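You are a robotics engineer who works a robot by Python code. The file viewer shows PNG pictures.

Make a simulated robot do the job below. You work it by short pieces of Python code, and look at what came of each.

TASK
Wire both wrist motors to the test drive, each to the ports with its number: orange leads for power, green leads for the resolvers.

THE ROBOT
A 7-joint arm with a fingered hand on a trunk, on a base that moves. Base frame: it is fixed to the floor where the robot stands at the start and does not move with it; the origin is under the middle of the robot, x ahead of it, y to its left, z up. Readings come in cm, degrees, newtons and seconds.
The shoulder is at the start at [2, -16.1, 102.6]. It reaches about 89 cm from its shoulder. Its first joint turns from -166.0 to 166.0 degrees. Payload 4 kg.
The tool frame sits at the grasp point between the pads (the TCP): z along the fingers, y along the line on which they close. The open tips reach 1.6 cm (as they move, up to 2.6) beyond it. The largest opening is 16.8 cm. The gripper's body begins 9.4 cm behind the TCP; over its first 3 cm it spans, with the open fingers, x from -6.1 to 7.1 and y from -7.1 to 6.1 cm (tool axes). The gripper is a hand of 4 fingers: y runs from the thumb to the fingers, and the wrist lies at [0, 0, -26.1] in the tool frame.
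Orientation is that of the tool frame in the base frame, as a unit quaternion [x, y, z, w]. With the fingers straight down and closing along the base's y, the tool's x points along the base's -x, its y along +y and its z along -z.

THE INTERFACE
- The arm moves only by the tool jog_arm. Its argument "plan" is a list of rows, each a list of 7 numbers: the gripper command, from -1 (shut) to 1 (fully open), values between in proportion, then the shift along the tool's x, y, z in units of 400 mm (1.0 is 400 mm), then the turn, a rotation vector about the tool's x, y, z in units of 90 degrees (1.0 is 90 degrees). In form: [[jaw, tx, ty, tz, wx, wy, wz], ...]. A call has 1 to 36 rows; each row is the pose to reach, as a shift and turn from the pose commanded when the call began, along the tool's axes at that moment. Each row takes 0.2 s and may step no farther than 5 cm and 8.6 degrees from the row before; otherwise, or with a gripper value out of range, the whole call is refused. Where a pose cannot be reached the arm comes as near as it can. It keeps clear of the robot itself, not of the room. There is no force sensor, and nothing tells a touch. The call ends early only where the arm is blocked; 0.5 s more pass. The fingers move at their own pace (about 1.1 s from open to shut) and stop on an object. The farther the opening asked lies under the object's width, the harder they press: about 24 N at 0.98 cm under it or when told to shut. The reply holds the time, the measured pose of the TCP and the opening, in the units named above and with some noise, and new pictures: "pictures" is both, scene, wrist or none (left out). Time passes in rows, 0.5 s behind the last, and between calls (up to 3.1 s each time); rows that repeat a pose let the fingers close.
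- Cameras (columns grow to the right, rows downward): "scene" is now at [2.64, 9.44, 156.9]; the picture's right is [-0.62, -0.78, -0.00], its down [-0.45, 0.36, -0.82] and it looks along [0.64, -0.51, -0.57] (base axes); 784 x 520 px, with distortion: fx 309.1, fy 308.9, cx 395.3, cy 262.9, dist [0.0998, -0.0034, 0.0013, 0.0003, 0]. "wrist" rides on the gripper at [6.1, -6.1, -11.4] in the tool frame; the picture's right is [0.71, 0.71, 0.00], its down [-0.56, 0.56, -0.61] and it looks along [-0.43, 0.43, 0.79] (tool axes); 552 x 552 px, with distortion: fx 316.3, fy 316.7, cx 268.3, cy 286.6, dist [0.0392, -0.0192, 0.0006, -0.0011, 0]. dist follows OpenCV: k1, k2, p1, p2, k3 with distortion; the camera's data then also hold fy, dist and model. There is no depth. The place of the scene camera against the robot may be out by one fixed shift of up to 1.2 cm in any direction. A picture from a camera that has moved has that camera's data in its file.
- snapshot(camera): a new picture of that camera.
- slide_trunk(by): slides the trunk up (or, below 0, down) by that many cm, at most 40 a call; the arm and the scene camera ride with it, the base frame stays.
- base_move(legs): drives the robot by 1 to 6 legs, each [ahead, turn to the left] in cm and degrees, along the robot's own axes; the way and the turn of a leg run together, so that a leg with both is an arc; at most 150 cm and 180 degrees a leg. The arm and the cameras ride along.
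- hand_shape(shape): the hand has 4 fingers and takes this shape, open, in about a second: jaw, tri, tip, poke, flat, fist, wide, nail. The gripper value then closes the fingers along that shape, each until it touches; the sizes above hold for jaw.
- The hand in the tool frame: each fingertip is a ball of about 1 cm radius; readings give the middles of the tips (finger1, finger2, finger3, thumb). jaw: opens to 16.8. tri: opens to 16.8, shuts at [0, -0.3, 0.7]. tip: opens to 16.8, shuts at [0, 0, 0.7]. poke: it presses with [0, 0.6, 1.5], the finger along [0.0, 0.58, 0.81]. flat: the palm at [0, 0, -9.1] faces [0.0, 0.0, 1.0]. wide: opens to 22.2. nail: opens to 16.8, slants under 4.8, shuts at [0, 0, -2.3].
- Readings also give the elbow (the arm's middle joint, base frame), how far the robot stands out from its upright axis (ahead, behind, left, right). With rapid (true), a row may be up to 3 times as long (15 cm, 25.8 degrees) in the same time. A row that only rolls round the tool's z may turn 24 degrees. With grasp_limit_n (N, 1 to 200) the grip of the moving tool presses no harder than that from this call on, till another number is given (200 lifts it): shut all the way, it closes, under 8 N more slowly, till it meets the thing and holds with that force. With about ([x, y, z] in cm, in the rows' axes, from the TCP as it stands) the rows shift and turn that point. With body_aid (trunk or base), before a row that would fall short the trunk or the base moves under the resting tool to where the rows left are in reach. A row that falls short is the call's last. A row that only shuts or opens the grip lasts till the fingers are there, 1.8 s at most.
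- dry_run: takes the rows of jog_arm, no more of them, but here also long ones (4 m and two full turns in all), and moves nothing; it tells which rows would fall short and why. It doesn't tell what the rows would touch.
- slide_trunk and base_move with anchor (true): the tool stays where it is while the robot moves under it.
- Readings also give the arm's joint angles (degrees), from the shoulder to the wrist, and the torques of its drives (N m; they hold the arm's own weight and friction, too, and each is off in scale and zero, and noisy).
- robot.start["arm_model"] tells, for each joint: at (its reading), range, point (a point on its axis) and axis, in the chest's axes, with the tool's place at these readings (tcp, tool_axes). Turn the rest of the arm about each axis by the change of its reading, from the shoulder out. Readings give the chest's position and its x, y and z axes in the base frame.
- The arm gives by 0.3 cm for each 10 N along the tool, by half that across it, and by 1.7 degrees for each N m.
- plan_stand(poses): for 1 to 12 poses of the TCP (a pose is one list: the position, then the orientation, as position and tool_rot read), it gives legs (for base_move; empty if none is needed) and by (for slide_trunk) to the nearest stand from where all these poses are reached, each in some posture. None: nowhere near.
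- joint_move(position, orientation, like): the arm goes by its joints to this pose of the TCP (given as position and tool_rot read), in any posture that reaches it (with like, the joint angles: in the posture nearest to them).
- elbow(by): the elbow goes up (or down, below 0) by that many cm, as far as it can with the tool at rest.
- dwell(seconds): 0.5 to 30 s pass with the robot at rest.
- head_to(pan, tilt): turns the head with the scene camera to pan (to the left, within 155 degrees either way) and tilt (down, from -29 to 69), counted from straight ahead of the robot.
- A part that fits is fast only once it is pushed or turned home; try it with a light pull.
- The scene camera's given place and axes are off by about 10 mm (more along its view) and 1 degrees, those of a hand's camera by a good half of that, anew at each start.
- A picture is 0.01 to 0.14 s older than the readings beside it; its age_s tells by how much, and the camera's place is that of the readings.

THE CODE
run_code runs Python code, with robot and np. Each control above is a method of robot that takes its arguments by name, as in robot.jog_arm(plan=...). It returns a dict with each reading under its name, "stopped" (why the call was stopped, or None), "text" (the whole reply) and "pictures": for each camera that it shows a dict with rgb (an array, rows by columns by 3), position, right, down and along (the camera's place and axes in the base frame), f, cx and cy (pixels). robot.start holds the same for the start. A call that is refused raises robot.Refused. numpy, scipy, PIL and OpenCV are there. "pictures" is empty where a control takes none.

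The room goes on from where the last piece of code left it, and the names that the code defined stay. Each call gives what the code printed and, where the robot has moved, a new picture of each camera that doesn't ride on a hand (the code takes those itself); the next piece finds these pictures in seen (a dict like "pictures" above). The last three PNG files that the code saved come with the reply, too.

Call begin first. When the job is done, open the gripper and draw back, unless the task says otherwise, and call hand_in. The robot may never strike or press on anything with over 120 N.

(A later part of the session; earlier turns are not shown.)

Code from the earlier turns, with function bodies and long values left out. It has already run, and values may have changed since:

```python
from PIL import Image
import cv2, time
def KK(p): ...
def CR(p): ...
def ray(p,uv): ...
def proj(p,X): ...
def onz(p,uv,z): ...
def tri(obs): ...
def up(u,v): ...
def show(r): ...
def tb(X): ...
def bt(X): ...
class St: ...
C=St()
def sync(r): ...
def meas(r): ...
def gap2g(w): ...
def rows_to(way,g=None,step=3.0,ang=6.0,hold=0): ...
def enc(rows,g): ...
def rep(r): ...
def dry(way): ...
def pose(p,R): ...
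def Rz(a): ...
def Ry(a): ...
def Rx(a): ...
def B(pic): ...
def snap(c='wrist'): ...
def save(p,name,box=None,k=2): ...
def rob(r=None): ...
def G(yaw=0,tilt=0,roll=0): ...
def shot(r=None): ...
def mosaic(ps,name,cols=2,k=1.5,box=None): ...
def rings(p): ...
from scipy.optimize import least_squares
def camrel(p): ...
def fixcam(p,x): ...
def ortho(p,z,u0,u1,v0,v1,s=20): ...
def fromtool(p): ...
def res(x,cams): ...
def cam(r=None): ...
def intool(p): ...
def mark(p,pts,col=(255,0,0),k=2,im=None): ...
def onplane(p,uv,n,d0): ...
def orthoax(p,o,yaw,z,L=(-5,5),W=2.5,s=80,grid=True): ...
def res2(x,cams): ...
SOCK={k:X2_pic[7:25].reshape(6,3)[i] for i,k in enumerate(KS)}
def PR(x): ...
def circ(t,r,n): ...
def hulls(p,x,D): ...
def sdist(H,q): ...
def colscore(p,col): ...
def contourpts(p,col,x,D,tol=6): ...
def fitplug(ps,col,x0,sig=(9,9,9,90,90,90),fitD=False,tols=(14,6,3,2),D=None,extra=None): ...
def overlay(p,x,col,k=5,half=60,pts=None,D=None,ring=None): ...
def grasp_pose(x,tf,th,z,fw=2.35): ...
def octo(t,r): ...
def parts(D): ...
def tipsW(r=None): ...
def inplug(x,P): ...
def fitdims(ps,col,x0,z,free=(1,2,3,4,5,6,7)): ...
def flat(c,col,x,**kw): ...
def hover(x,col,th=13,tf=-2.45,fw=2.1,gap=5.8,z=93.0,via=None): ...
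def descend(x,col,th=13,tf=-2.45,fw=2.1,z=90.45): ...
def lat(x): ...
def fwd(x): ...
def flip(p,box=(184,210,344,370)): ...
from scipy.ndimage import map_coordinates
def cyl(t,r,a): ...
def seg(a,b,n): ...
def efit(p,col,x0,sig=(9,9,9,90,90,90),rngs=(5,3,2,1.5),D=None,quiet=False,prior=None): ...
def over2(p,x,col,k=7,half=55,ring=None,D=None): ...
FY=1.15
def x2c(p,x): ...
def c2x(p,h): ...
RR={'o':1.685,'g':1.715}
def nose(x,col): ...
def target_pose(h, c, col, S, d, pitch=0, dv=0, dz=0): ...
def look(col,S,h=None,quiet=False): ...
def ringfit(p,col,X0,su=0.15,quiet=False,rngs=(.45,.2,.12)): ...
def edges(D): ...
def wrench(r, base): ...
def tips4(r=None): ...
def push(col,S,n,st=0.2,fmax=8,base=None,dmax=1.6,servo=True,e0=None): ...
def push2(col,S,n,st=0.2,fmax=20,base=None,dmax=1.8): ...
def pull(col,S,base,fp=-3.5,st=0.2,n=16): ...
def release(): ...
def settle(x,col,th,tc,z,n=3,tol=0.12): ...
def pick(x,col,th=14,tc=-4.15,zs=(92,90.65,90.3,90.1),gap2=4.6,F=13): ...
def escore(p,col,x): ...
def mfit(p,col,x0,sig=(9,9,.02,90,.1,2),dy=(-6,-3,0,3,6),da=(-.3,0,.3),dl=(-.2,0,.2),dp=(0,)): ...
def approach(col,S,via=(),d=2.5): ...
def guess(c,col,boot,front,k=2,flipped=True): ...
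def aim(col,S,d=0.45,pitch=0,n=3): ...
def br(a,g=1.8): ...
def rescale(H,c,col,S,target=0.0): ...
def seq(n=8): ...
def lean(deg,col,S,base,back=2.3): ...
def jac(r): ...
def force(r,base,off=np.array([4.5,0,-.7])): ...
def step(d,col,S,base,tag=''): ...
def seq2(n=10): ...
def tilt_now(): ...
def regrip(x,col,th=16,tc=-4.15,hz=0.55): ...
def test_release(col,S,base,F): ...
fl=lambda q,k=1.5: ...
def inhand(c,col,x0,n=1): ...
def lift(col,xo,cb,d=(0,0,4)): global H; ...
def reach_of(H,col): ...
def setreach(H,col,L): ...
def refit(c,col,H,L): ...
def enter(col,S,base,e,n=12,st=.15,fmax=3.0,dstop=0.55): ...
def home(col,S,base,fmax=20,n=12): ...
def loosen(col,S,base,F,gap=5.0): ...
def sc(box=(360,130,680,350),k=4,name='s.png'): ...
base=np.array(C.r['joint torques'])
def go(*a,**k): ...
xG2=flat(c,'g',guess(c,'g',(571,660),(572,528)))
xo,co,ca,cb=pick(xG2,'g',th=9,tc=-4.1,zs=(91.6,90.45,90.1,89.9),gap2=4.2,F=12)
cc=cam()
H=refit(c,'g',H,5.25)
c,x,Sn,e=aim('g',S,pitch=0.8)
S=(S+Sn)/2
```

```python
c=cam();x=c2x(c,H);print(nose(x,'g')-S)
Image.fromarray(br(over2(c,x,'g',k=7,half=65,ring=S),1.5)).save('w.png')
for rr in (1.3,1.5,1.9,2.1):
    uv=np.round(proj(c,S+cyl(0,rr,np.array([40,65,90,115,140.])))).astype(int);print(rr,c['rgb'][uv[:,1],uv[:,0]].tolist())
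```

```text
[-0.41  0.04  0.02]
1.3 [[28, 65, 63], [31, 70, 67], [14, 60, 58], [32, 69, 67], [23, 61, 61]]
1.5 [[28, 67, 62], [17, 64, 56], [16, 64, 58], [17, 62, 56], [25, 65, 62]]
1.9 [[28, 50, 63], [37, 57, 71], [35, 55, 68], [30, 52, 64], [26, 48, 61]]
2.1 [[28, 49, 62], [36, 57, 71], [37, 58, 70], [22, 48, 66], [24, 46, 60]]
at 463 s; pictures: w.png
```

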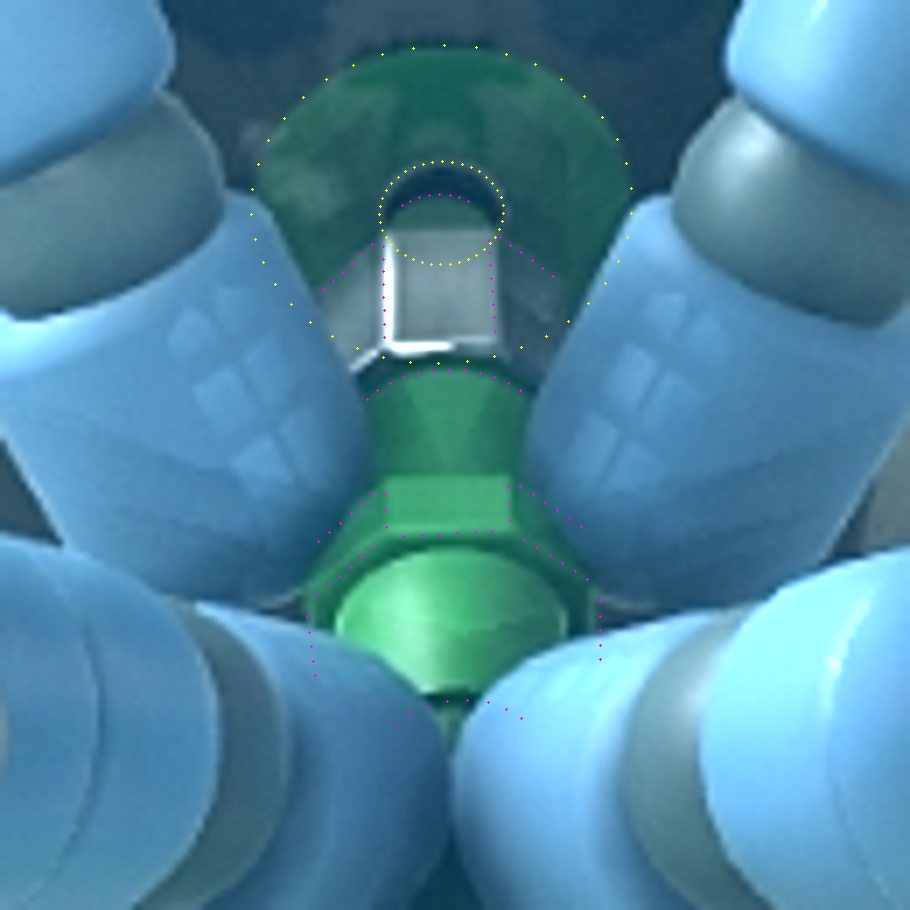

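```python
def ringfit(p,col,X0,su=0.15,quiet=False,rngs=(.45,.2,.12)):
    im=cv2.GaussianBlur(p['rgb'].astype('f4'),(0,0),.6);X=np.array(X0,float);n=Rz(FY)[:,0];o=p['position']
    a=np.radians(np.arange(0,360,3.));dirv=np.c_[0*a,np.cos(a),np.sin(a)]@Rz(FY).T
    for rg in rngs:
        ss=np.arange(-rg-.15,rg+.151,.01);P=X+dirv[:,None]*(RR[col]+ss)[None,:,None]
        uv=proj(p,P.reshape(-1,3)).reshape(len(a),len(ss),2)
        v=np.stack([map_coordinates(im[...,k],[uv[...,1],uv[...,0]],order=1) for k in range(3)],-1)
        sc=(v[...,0]-v[...,2]) if col=='o' else (v[...,1]-v[...,2])
        Q=[]
        for i in range(len(a)):
            g=sc[i,:-20]-sc[i,20:];j=g.argmax()
            if j in(0,len(g)-1) or g[j]<(14 if col=='o' else 7): continue
            vi,vo=v[i,j],v[i,min(j+26,len(ss)-1)]
            if vo.max()>100 or vo[2]-vo[1]>22 or vo[2]-vo[1]<3: continue
            if col=='o' and vi[0]<vi[2]-5: continue
            if col=='g' and vi[1]<vi[2]-4: continue
            mid=(sc[i,j]+sc[i,j+20])/2;k=j+np.argmax(sc[i,j:j+21]<mid);Q.append(P[i,k]-dirv[i]*.005)
        if len(Q)<15: print('   no ring');return np.array(X0,float)
        d=np.array(Q)-o
        f=lambda y:np.r_[(np.linalg.norm(o+d*(((y-o)@n)/(d@n))[:,None]-y,axis=1)-RR[col])/.06,(y-X0)@n/su,(y-X0)/.5]
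        ff=least_squares(f,X,loss='soft_l1',f_scale=.4);X=ff.x
    if not quiet: print('ring',X,len(d),'rms cm %.3f'%(np.sqrt(np.mean(ff.fun[:-4]**2))*.06))
    return X
ringfit(c,'g',S);print(S)
c,x,Sn,e=look('g',S);S=(S+Sn)/2
LOG=[c];base=np.array(C.r['joint torques'])
F,e=enter('g',S,base,e,dstop=.45);seq()
```

```text
ring [ 91.06 -59.66  93.89] 57 rms cm 0.012
[ 91.04 -59.65  93.9 ]
nose-port [-0.43  0.06  0.03] yaw/pitch [1.4 0.8] tips [ 1.35  2.24 -2.21 -1.42] tq [-0.69, -0.05, -18.45, -6.9, -0.17, -0.21, 0.03]
0 cmd [ 85.3  -59.82  94.9 ] nose [-0.44  0.1   0.08] pitch 0.8 F [ 0.  -0.4  0.6] M [0.02 0.07 0.03] [ 1.35  2.24 -2.21 -1.42]
    by ring [-0.44  0.05  0.03]
1 cmd [ 85.45 -59.85  94.88] nose [-0.24 -0.04 -0.02] pitch 0.9 F [-0.3 -0.1  0.5] M [-0.   -0.01  0.03] [ 1.35  2.24 -2.21 -1.42]
    by ring [-0.24  0.   -0.02]
2 cmd [ 85.6  -59.84  94.89] nose [-0.24 -0.14  0.09] pitch 0.8 F [-0.1 -0.3 -0.2] M [-0.05 -0.06  0.03] [ 1.35  2.24 -2.21 -1.42]
    by ring [-0.24 -0.03  0.14]
3 cmd [ 85.75 -59.83  94.82] nose [ 0.14  0.06 -0.09] pitch 0.7 F [ 1.2 -0.2  0.4] M [-0.06 -0.1   0.02] [ 1.35  2.24 -2.21 -1.42]
4 cmd [ 85.9  -59.82  94.82] nose [ 0.1   0.07 -0.11] pitch 0.7 F [ 2.5 -0.1  0.5] M [-0.03  0.    0.  ] [ 1.35  2.17 -2.21 -1.42]
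5 cmd [ 86.05 -59.82  94.82] nose [ 0.21 -0.03 -0.12] pitch 0.7 F [ 2.9 -0.4  0.6] M [0.03 0.   0.07] [ 1.35  2.17 -2.21 -1.42]
6 cmd [ 86.2  -59.82  94.82] nose [ 0.3  -0.03 -0.01] pitch 0.6 F [ 4.2 -0.3  1. ] M [0.03 0.02 0.04] [ 1.35  2.17 -2.21 -1.42]
at 466 s; pictures: scene, w.png
```

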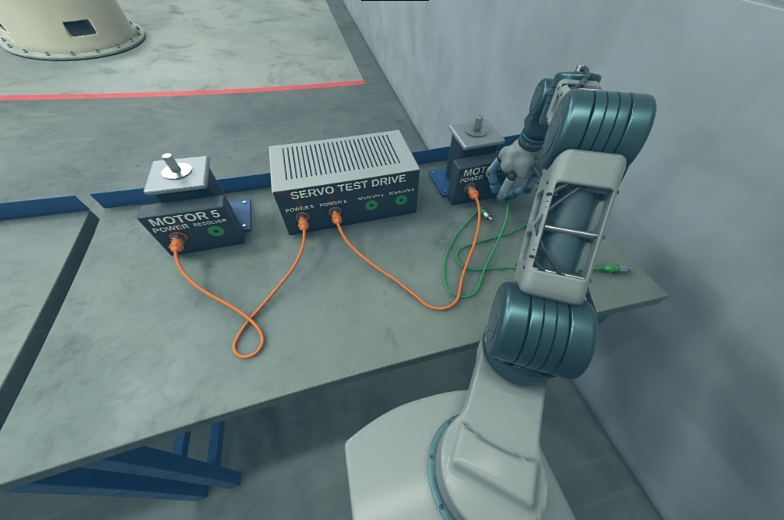

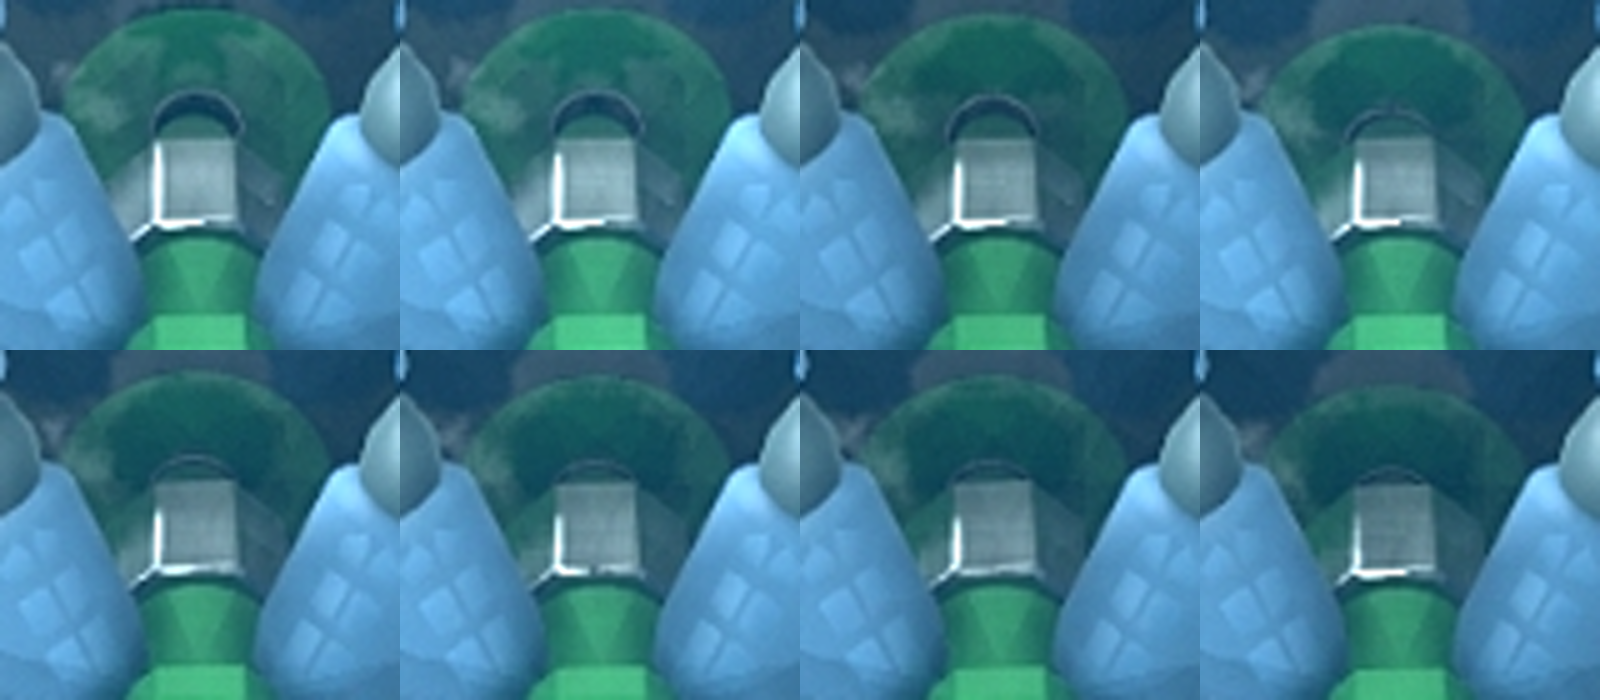

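```python
step([0,0,.06],'g',S,base)
F,e=home('g',S,base,fmax=11,n=8);seq2();print(meas(C.r)[0],tilt_now())
```

```text
cmd [ 86.2  -59.82  94.88] nose [ 0.3  -0.03 -0.01] pitch 0.6 F [ 3.8 -0.2  1.2] M [-0.   -0.07  0.04] [ 1.35  2.17 -2.21 -1.42]
 cmd [ 86.4  -59.81  94.88] nose [ 0.48  0.01 -0.02] pitch 0.6 F [4.4 0.  0.5] M [-0.07 -0.05 -0.03] [ 1.35  2.17 -2.21 -1.42]
 cmd [ 86.6  -59.81  94.88] nose [ 0.45 -0.14 -0.09] pitch 0.5 F [ 5.8 -0.3  1.7] M [ 0.03 -0.02  0.03] [ 1.35  2.17 -2.21 -1.42]
 cmd [ 86.8  -59.81  94.88] nose [ 0.52 -0.1  -0.08] pitch 0.4 F [ 7.8 -0.3  2.2] M [ 0.06 -0.02  0.02] [ 1.35  2.17 -2.21 -1.42]
 cmd [ 87.   -59.8   94.88] nose [ 0.76 -0.2  -0.11] pitch 0.2 F [ 9.3 -0.2  2.7] M [ 0.11 -0.02  0.02] [ 1.35  2.17 -2.21 -1.42]
 cmd [ 87.2  -59.8   94.88] nose [ 0.76 -0.21 -0.13] pitch -0.0 F [11.7 -0.6  3.4] M [ 0.12 -0.14  0.04] [ 1.38  2.17 -2.05 -1.49]
[ 86.64 -59.75  94.83] 8.961028275071222
at 469 s; pictures: scene, w.png
```

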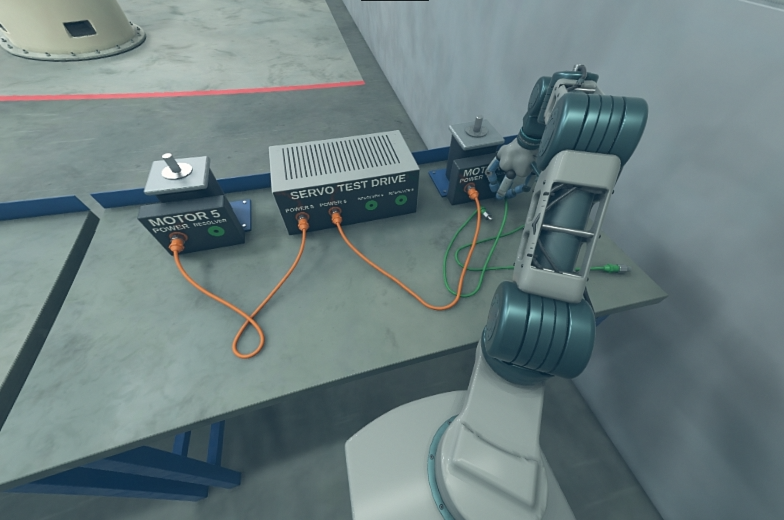

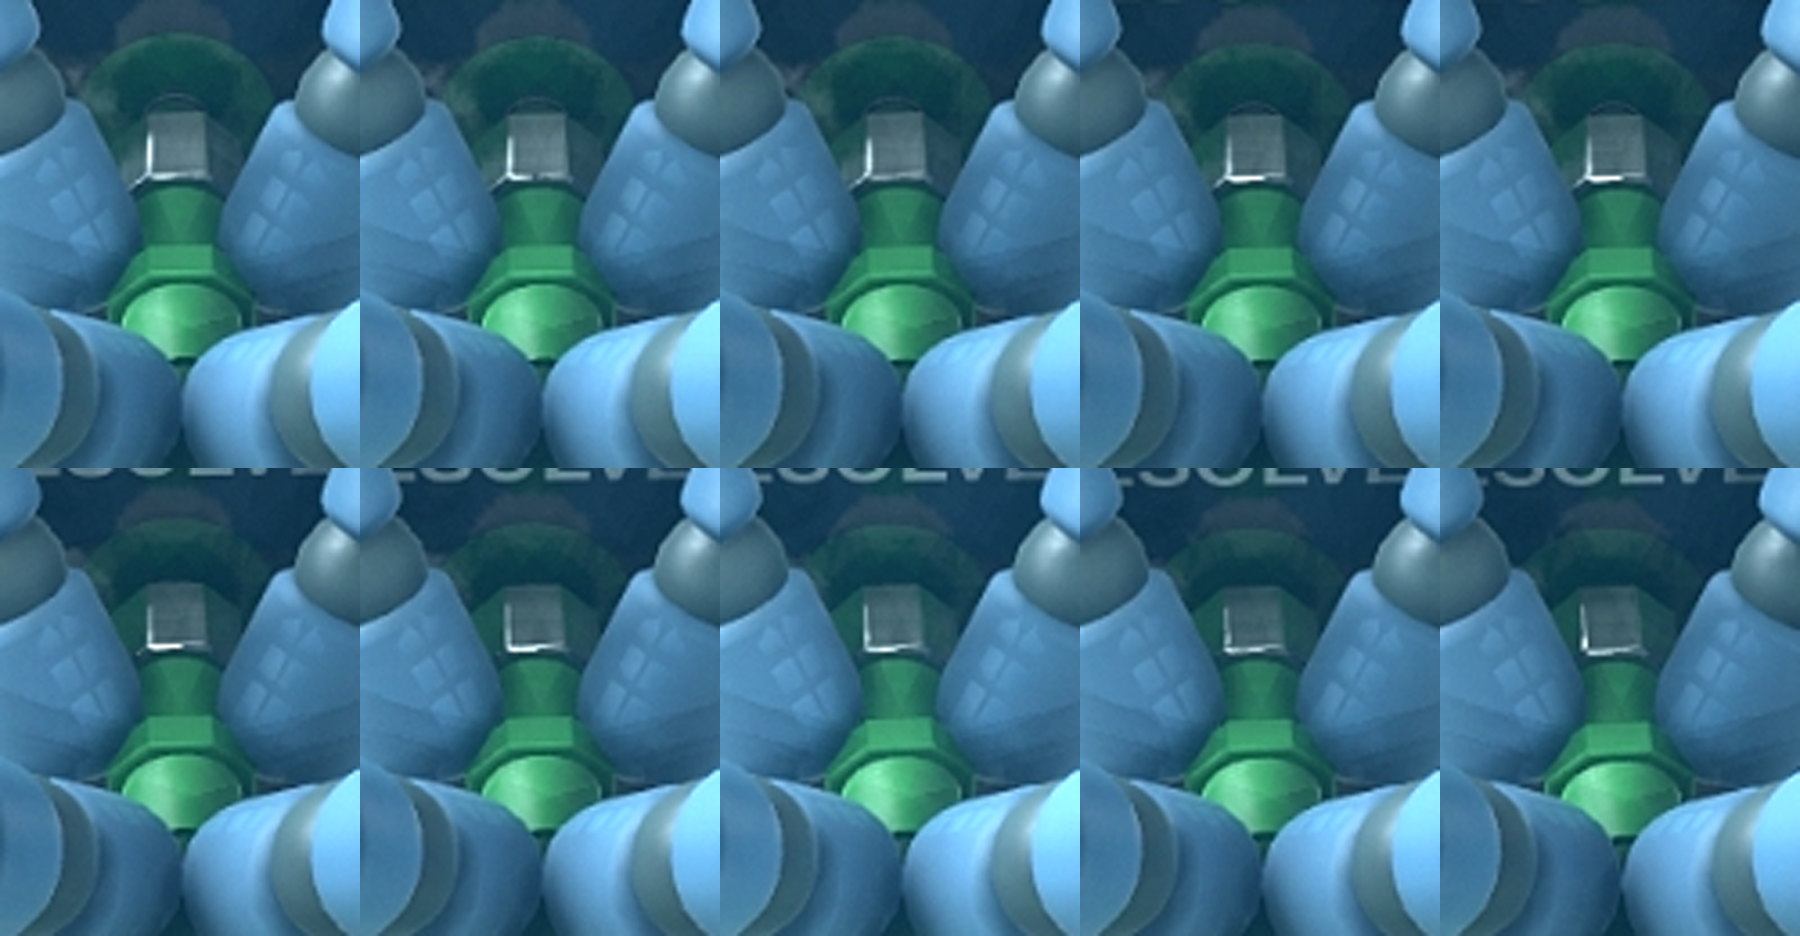

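```python
import inspect
xs_=loosen('g',S,base,F,gap=4.6)
print(xs_, inplug(xs_,meas(C.r)[0]))
mosaic([over2(LOG[-1],xs_,'g'),flip(LOG[-1],(144,160,384,400))],'w.png',k=1) if False else save(LOG[-1]['rgb'][::-1,::-1].copy(),'w.png')
```

```text
cmd [ 86.59 -59.81  94.88] nose [ 0.75 -0.19  0.03] pitch 0.6 F [ 3.9 -0.3  1. ] M [ 0.02 -0.19  0.1 ] [ 1.31  2.17 -2.05 -1.37]
mfit [ 90.83 -59.63  94.07   1.79   6.46  -3.21] score [1875, 1872, 1846, 1621, 1818, 1773]
[ 90.83 -59.63  94.07   1.79   6.46  -3.21] [-4.36 -0.21  1.26]
at 471 s; pictures: scene, w.png
```

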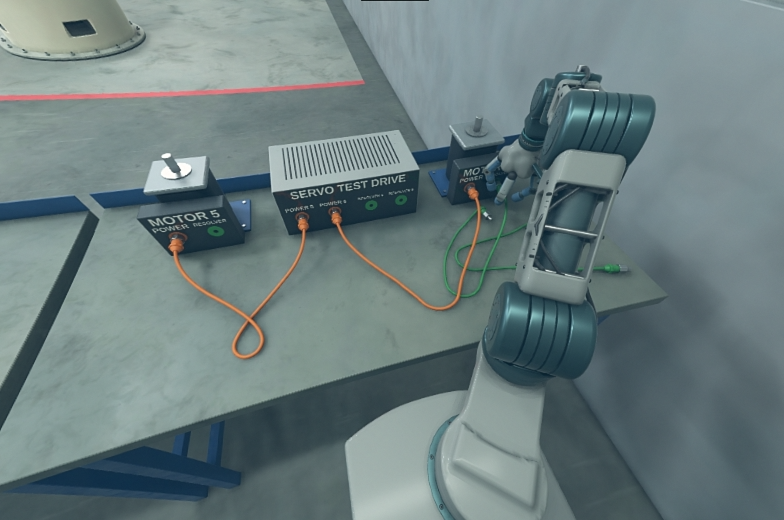

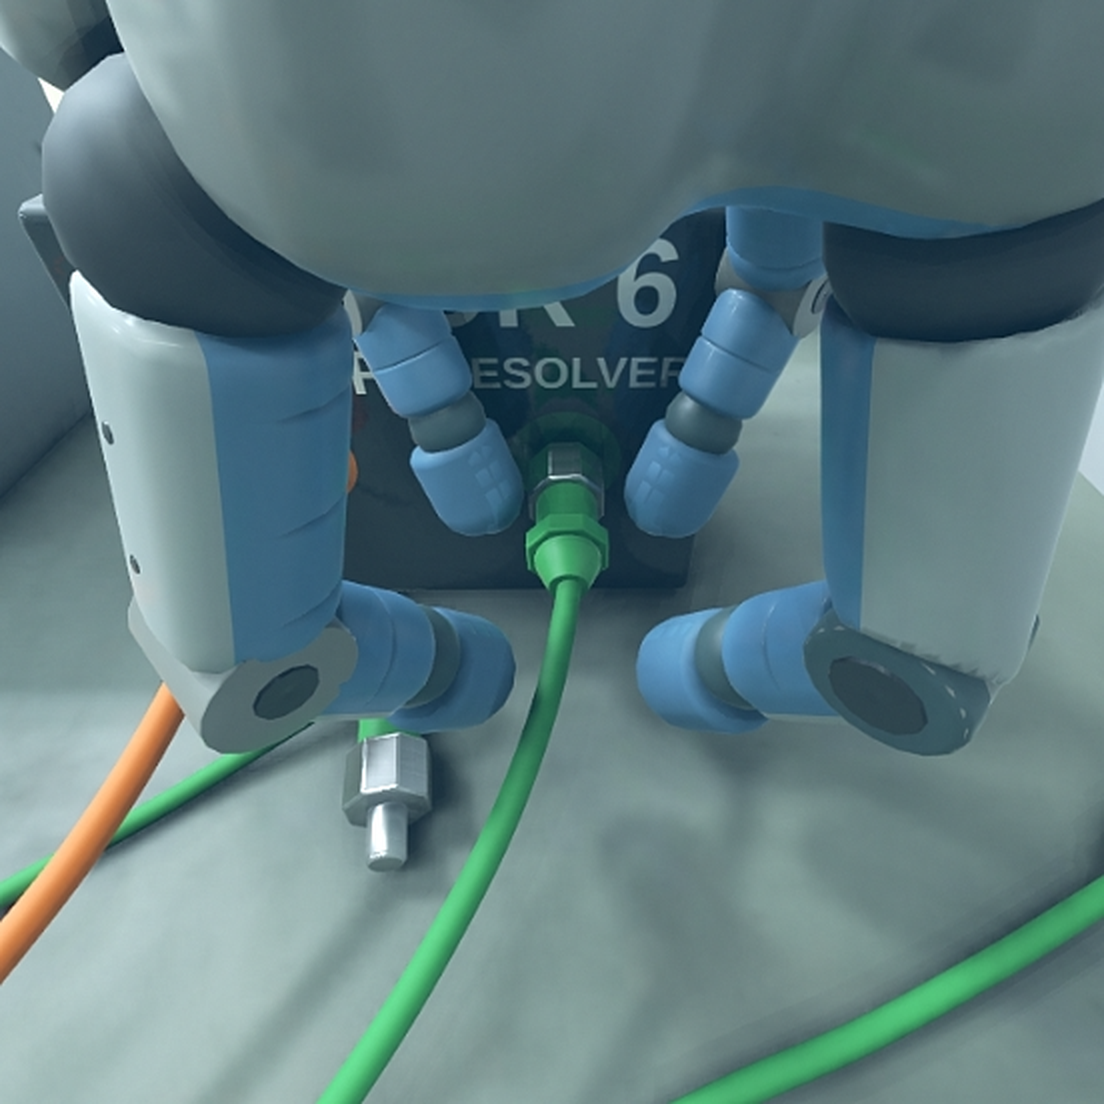

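```python
H=regrip(xs_,'g',th=16,tc=-4.0,hz=0.55)
x=c2x(LOG[-1],H);print(x,Rz(FY).T@(nose(x,'g')-S),C.p)
mosaic([over2(LOG[-1],x,'g')],'w.png',k=2)
```

```text
mfit [ 90.53 -59.58  94.19   2.22   7.31  -2.3 ] score [1732, 1677, 1619, 1742, 1725, 1612]
[-3.56  0.21  0.51] [ 2.46  0.08 -1.75]
mfit [ 90.57 -59.62  94.29   1.83   7.29  -2.25] score [1874, 1874, 1876, 1875, 1699, 1549]
[-3.71  0.02  0.41] [ 0.22 -0.52 -0.93]
[ 1.51  2.3  -2.09 -1.31]
[[1.43, 0.0, 0.63], [0.04, 2.21, 0.61], [-2.09, 0.04, 0.55], [0.04, -1.25, 0.57]] [ 1.77  0.27  0.31  0.1  -0.18  0.05]
mfit [ 91.23 -59.64  93.9   -0.19   8.16  -2.49] score [1407, 1317, 1373, 1306, 1128, 1491]
[ 91.23 -59.64  93.9   -0.19   8.16  -2.49] [ 1.42 -0.02  0.18] [ 86.53 -59.81  94.2 ]
at 477 s; pictures: scene
```

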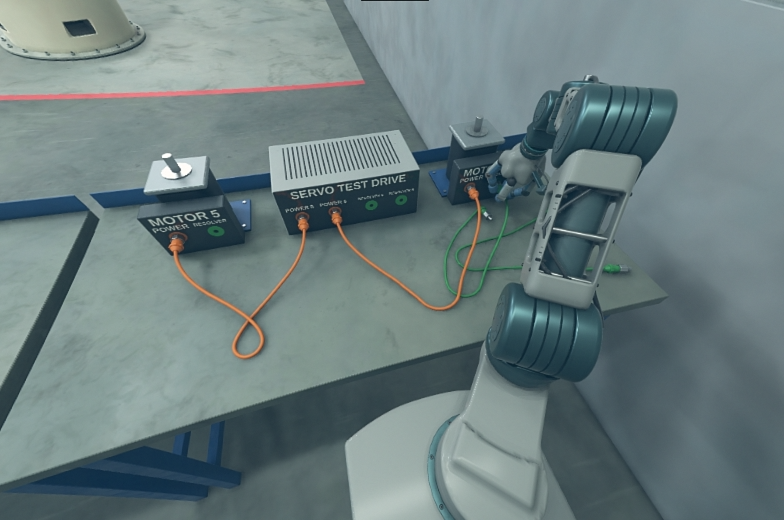

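```python
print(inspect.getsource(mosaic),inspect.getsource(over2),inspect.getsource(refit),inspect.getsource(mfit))
c=LOG[-1]
mosaic([over2(c,x,'g'),over2(c,xs_,'g')],'w.png',k=1)
save(c['rgb'][::-1,::-1].copy(),'w2.png')
```

```text
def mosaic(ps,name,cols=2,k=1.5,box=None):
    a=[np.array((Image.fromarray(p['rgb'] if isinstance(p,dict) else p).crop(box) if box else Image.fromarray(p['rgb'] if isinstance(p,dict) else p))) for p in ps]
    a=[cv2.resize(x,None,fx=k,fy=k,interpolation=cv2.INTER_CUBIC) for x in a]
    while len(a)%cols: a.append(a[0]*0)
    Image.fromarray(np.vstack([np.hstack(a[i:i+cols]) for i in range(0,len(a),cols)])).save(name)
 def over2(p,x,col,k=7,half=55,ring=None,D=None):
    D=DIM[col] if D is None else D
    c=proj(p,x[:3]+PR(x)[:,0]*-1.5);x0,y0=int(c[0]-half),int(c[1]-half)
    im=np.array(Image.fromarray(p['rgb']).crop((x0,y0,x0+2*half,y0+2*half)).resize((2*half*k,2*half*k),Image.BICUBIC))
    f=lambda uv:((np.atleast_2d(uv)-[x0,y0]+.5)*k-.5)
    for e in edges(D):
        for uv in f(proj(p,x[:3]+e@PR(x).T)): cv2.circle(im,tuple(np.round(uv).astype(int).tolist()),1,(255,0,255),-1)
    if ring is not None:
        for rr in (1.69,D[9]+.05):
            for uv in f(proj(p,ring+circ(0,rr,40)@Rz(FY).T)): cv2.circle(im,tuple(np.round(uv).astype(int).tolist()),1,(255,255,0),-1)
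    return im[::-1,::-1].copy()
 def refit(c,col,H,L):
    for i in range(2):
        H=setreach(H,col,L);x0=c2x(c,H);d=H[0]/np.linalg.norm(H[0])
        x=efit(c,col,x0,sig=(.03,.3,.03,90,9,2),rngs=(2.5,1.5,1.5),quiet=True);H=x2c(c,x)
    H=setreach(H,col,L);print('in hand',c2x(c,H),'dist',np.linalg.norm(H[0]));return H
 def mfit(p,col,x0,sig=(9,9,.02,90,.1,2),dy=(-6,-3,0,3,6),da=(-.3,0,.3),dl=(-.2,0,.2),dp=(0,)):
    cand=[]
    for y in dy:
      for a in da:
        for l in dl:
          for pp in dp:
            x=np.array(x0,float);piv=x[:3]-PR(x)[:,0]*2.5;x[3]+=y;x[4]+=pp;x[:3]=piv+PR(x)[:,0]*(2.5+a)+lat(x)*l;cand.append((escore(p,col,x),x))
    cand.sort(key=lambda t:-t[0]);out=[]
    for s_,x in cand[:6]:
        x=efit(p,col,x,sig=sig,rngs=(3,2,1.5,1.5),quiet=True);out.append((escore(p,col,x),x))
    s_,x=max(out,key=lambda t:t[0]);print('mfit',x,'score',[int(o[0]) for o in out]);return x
at 477 s; pictures: w.png, w2.png
```

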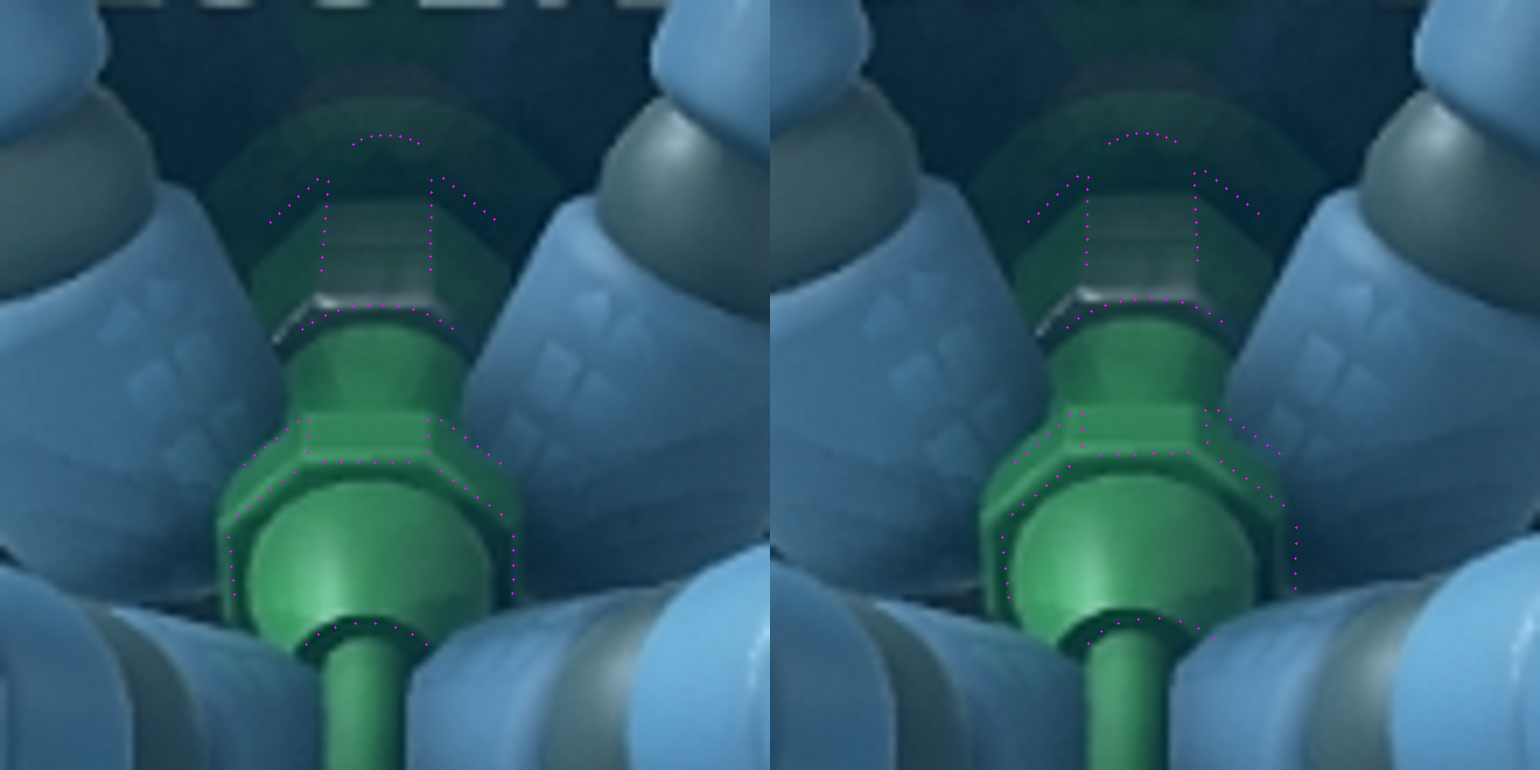

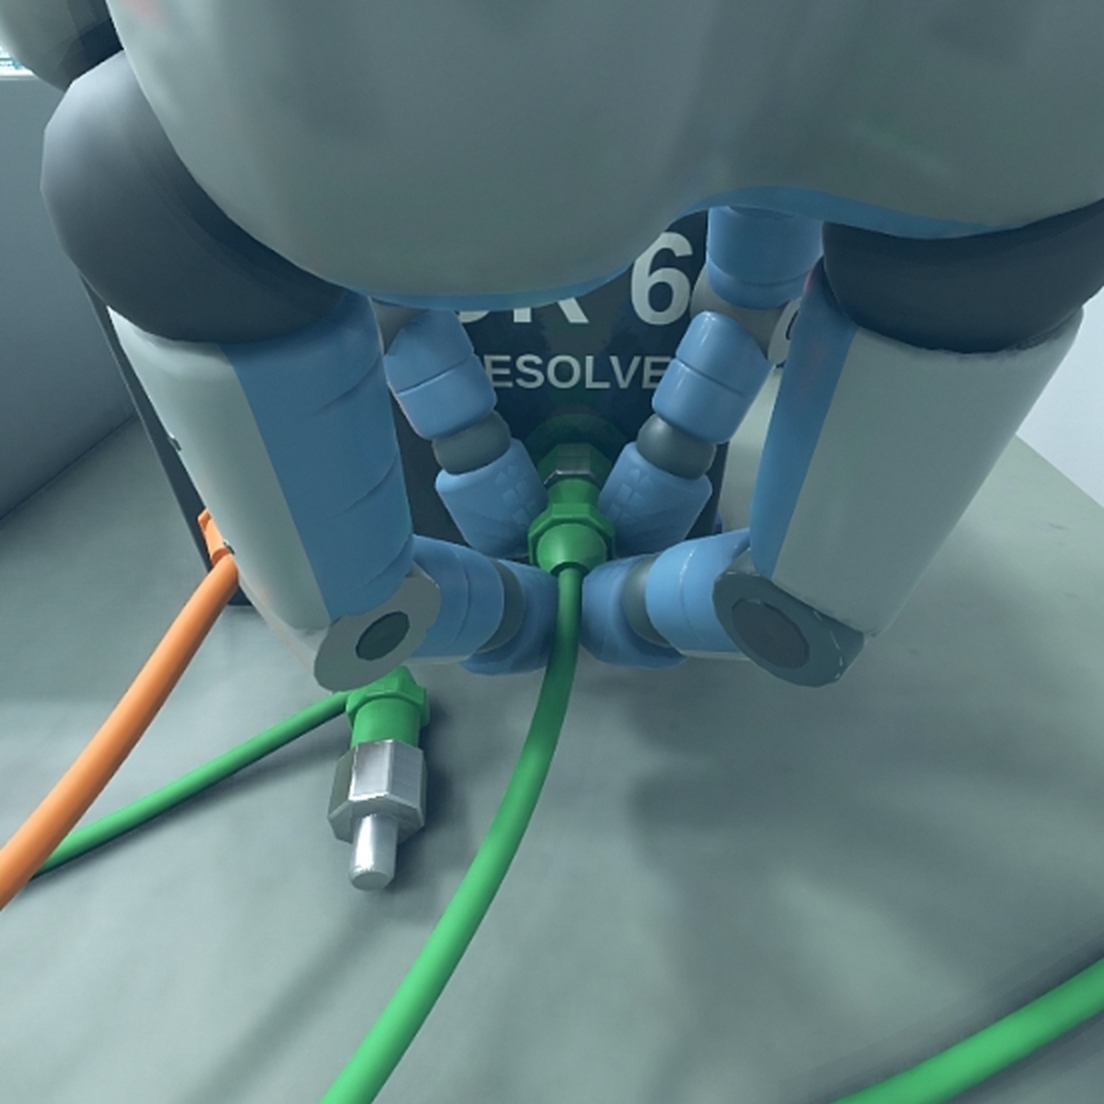

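```python
c=LOG[-1]
x=efit(c,'g',np.array([90.6,-59.64,94.2,0.5,6,-2.4]),sig=(.03,.3,9,3,3,4),rngs=(3,2,1.5,1.5),quiet=True);print(x)
H=x2c(c,x)
F,e=step([0,0,.3],'g',S,base)
F,e=home('g',S,base,fmax=18)
seq2()
```

```text
[ 90.6  -59.63  94.25  -0.03   7.6   -2.57]
 cmd [ 86.53 -59.81  94.5 ] nose [ 0.88 -0.12  0.69] pitch 7.4 F [ 1.8 -0.1  2.1] M [0.02 0.04 0.05] [ 1.43  2.27 -2.09 -1.25]
 cmd [ 86.73 -59.81  94.5 ] nose [1.02 0.02 0.63] pitch 7.3 F [ 4.2 -1.   2.6] M [ 0.07 -0.08  0.07] [ 1.43  2.29 -2.09 -1.25]
 cmd [ 86.93 -59.81  94.5 ] nose [0.81 0.02 0.69] pitch 7.2 F [ 7.6 -0.4  3.2] M [ 0.13 -0.13  0.05] [ 1.43  2.21 -2.04 -1.25]
 cmd [ 87.13 -59.8   94.5 ] nose [0.83 0.02 0.69] pitch 7.1 F [10.2 -0.6  3.6] M [ 0.21 -0.03  0.04] [ 1.43  2.21 -2.04 -1.25]
 cmd [ 87.33 -59.8   94.5 ] nose [0.95 0.04 0.63] pitch 6.9 F [12.7 -0.4  3.9] M [ 0.13 -0.1   0.01] [ 1.43  2.21 -2.04 -1.25]
 cmd [ 87.53 -59.79  94.5 ] nose [ 0.98 -0.11  0.76] pitch 6.9 F [14.8 -1.3  4.5] M [ 0.28 -0.03  0.07] [ 1.43  2.21 -2.04 -1.25]
 cmd [ 87.73 -59.79  94.5 ] nose [ 1.37 -0.08  0.69] pitch 7.2 F [13.  -1.2  3.8] M [ 0.16  0.05 -0.03] [ 1.43  2.21 -2.04 -1.25]
 cmd [ 87.93 -59.79  94.5 ] nose [ 1.39 -0.09  0.66] pitch 7.1 F [15.  -1.5  4.3] M [ 0.15 -0.08  0.03] [ 1.43  2.21 -2.04 -1.25]
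 cmd [ 88.13 -59.78  94.5 ] nose [ 1.47 -0.08  0.52] pitch 6.8 F [18.  -1.6  5.1] M [ 0.11 -0.09 -0.02] [ 1.43  2.21 -2.04 -1.38]
at 482 s; pictures: scene, w.png
```

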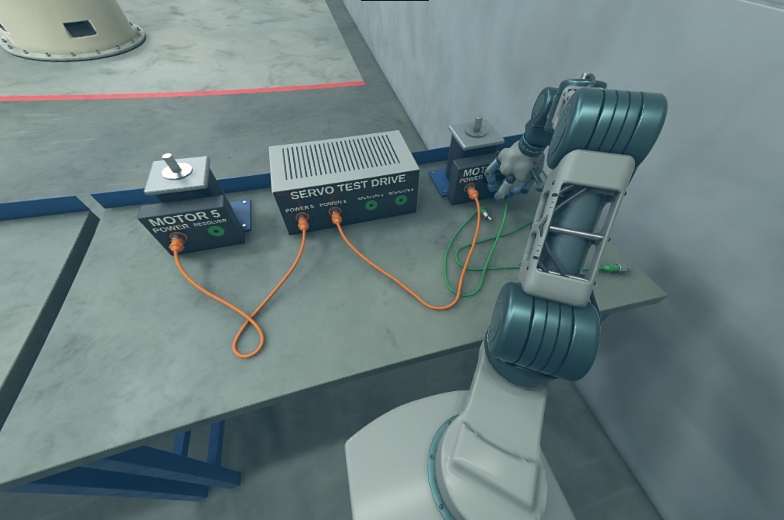

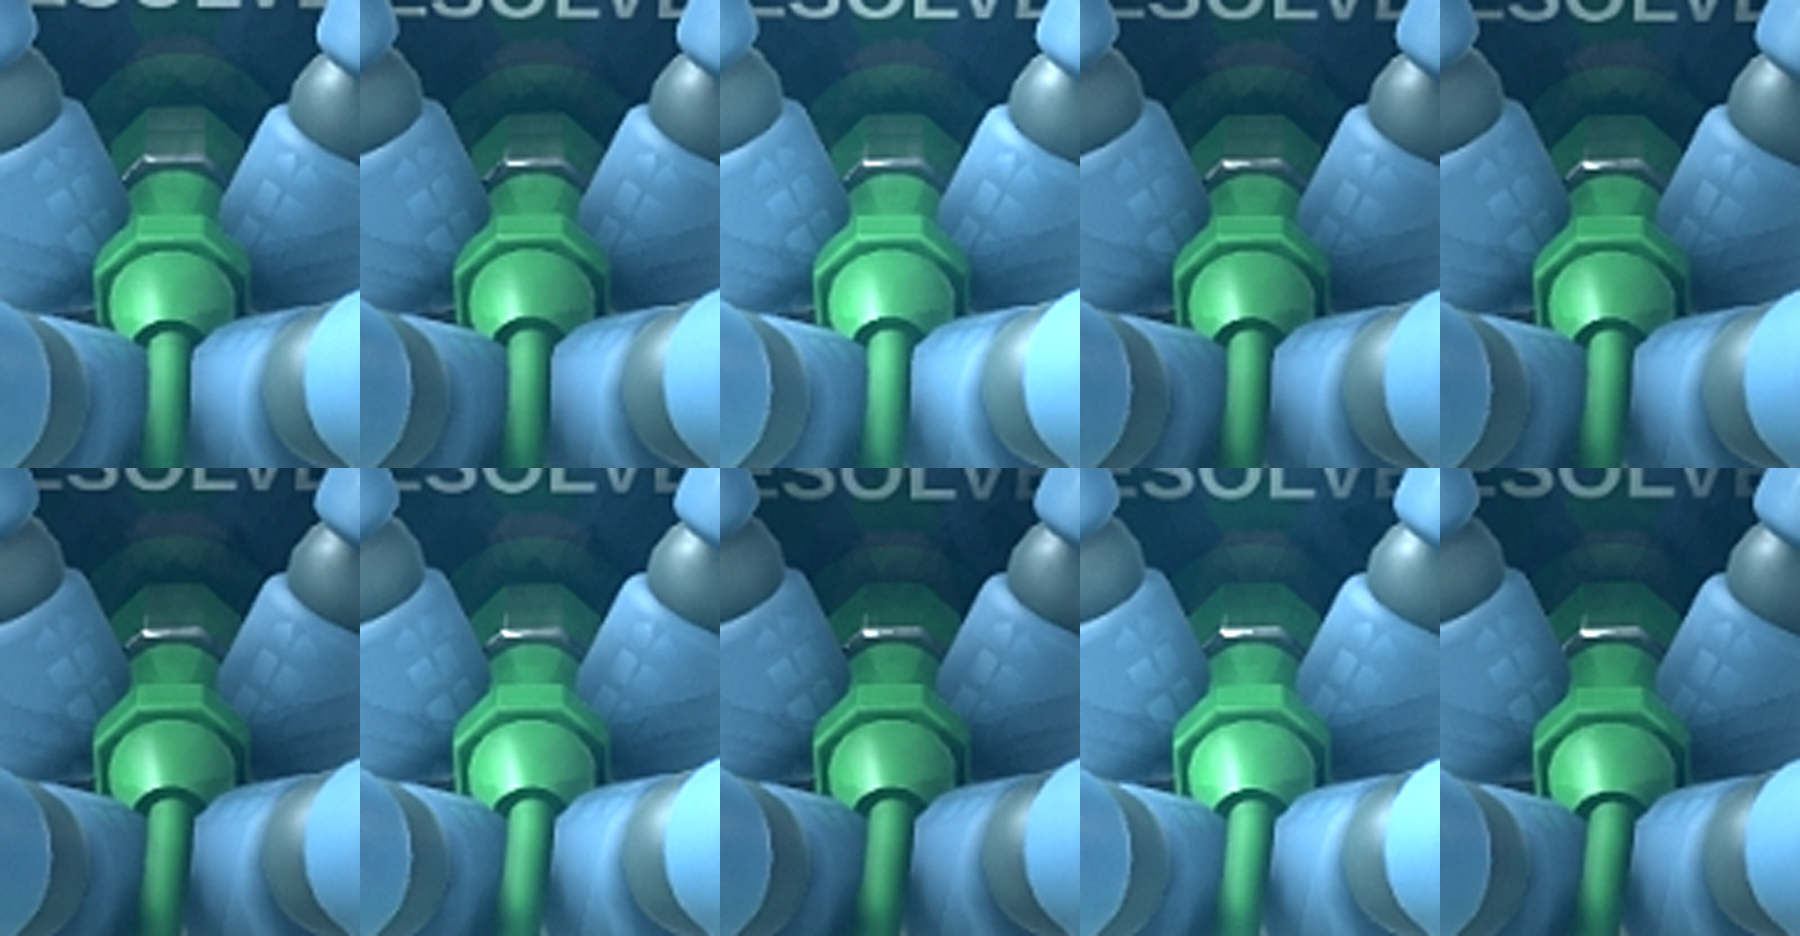

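```python
F,e=step([0,0,-.2],'g',S,base)
test_release('g',S,base,F)
```

```text
cmd [ 88.13 -59.78  94.3 ] nose [ 1.44 -0.02  0.57] pitch 7.0 F [17.4 -1.3  3. ] M [ 0.13 -0.12  0.03] [ 1.51  2.21 -2.04 -1.25]
 cmd [ 87.23 -59.8   94.3 ] nose [ 1.29 -0.09  0.56] pitch 7.7 F [4.8 0.1 1.2] M [ 0.11 -0.03  0.  ] [ 1.4   2.21 -2.04 -1.24]
 cmd [ 87.03 -59.8   94.3 ] nose [ 1.28 -0.08  0.57] pitch 7.8 F [2.3 0.2 1.2] M [ 0.05 -0.02 -0.  ] [ 1.4   2.21 -2.04 -1.24]
 cmd [ 86.83 -59.81  94.3 ] nose [ 1.3  -0.05  0.63] pitch 7.9 F [-1.7  0.5 -1.1] M [-0.03 -0.1   0.02] [ 1.4   2.21 -2.04 -1.24]
 cmd [ 86.63 -59.81  94.3 ] nose [ 1.28 -0.04  0.63] pitch 8.0 F [-4.5  0.6 -1.5] M [-0.02 -0.12  0.02] [ 1.36  2.21 -2.03 -1.24]
 cmd [ 87.4 -59.8  94.3] nose [ 1.38 -0.09  0.6 ] pitch 7.5 F [ 5.1  0.  -0.2] M [ 0.06 -0.22  0.02] [ 1.4   2.21 -1.95 -1.24]
 cmd [ 87.15 -59.8   94.3 ] nose [ 1.36 -0.07  0.62] pitch 7.6 F [2.6 0.7 1.2] M [ 0.1  -0.12  0.02] [ 1.4   2.21 -1.95 -1.24]
held True
t 490 p [ 85.49 -59.74  99.19] err [ 0.14  0.1  -0.11] aerr [-0.08 -0.03 -0.07] gap 5.39 J [41, -8, 30, 81, -16, 54, -66]
at 490 s; pictures: scene, w.png
```

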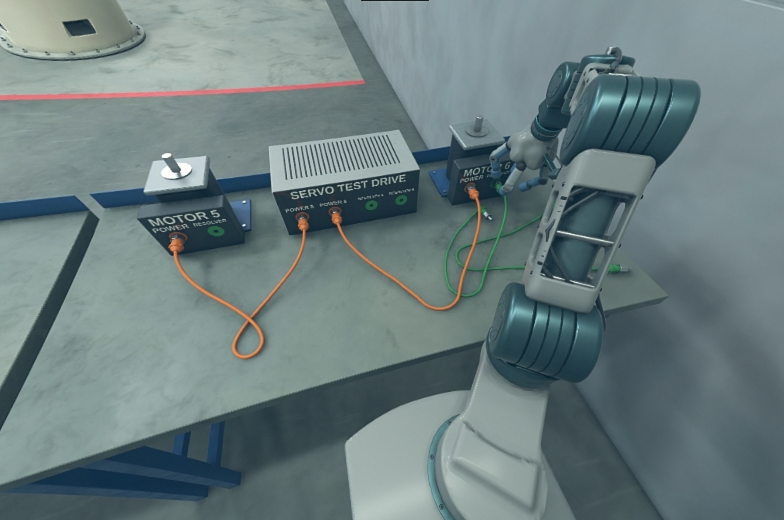

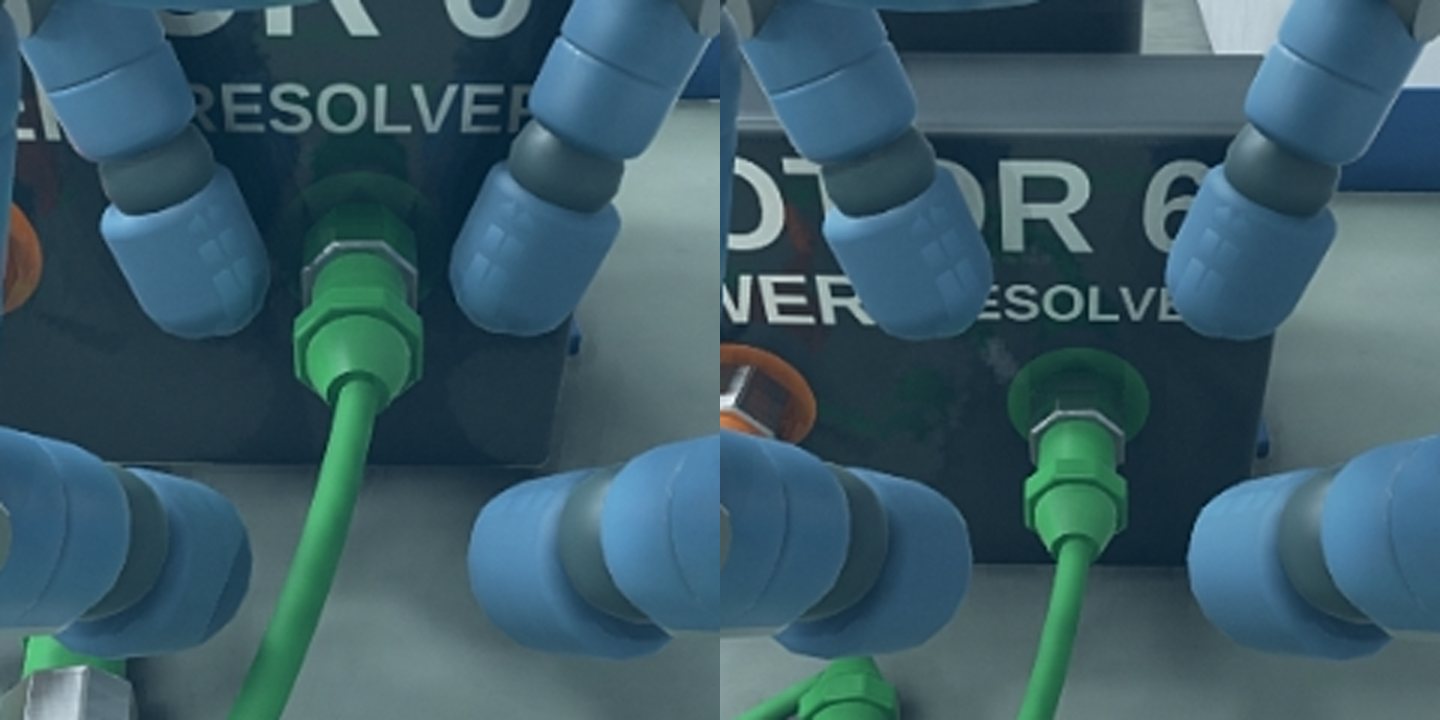

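```python
r=go(way=[([80,-58,104],G(0,12)),([70,-50,108],G(0,0))],step=2.5,ang=5,hold=2)
c=cam();save(c['rgb'][::-1,::-1].copy(),'w.png')
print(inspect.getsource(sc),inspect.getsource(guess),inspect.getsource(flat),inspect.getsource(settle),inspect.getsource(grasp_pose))
```

```text
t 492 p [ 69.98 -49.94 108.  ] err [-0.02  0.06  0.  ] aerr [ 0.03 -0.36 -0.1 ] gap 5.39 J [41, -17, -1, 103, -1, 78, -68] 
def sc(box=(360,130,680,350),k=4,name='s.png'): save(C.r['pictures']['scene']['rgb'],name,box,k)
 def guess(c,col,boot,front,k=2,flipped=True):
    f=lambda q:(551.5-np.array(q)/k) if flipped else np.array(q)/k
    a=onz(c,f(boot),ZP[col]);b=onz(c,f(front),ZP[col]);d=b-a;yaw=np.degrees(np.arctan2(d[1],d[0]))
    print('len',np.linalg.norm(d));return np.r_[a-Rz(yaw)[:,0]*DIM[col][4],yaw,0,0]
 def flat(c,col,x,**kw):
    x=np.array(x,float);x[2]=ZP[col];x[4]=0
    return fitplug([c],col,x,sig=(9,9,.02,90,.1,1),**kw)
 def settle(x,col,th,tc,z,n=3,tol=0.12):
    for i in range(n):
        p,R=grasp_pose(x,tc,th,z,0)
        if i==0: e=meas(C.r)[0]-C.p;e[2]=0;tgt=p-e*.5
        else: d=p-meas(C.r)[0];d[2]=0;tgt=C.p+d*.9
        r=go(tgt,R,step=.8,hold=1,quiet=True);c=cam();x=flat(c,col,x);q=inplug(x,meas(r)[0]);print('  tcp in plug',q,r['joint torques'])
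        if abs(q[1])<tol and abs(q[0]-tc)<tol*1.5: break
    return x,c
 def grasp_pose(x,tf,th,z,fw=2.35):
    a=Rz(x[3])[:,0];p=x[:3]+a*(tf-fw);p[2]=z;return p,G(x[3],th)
at 492 s; pictures: scene, w.png
```

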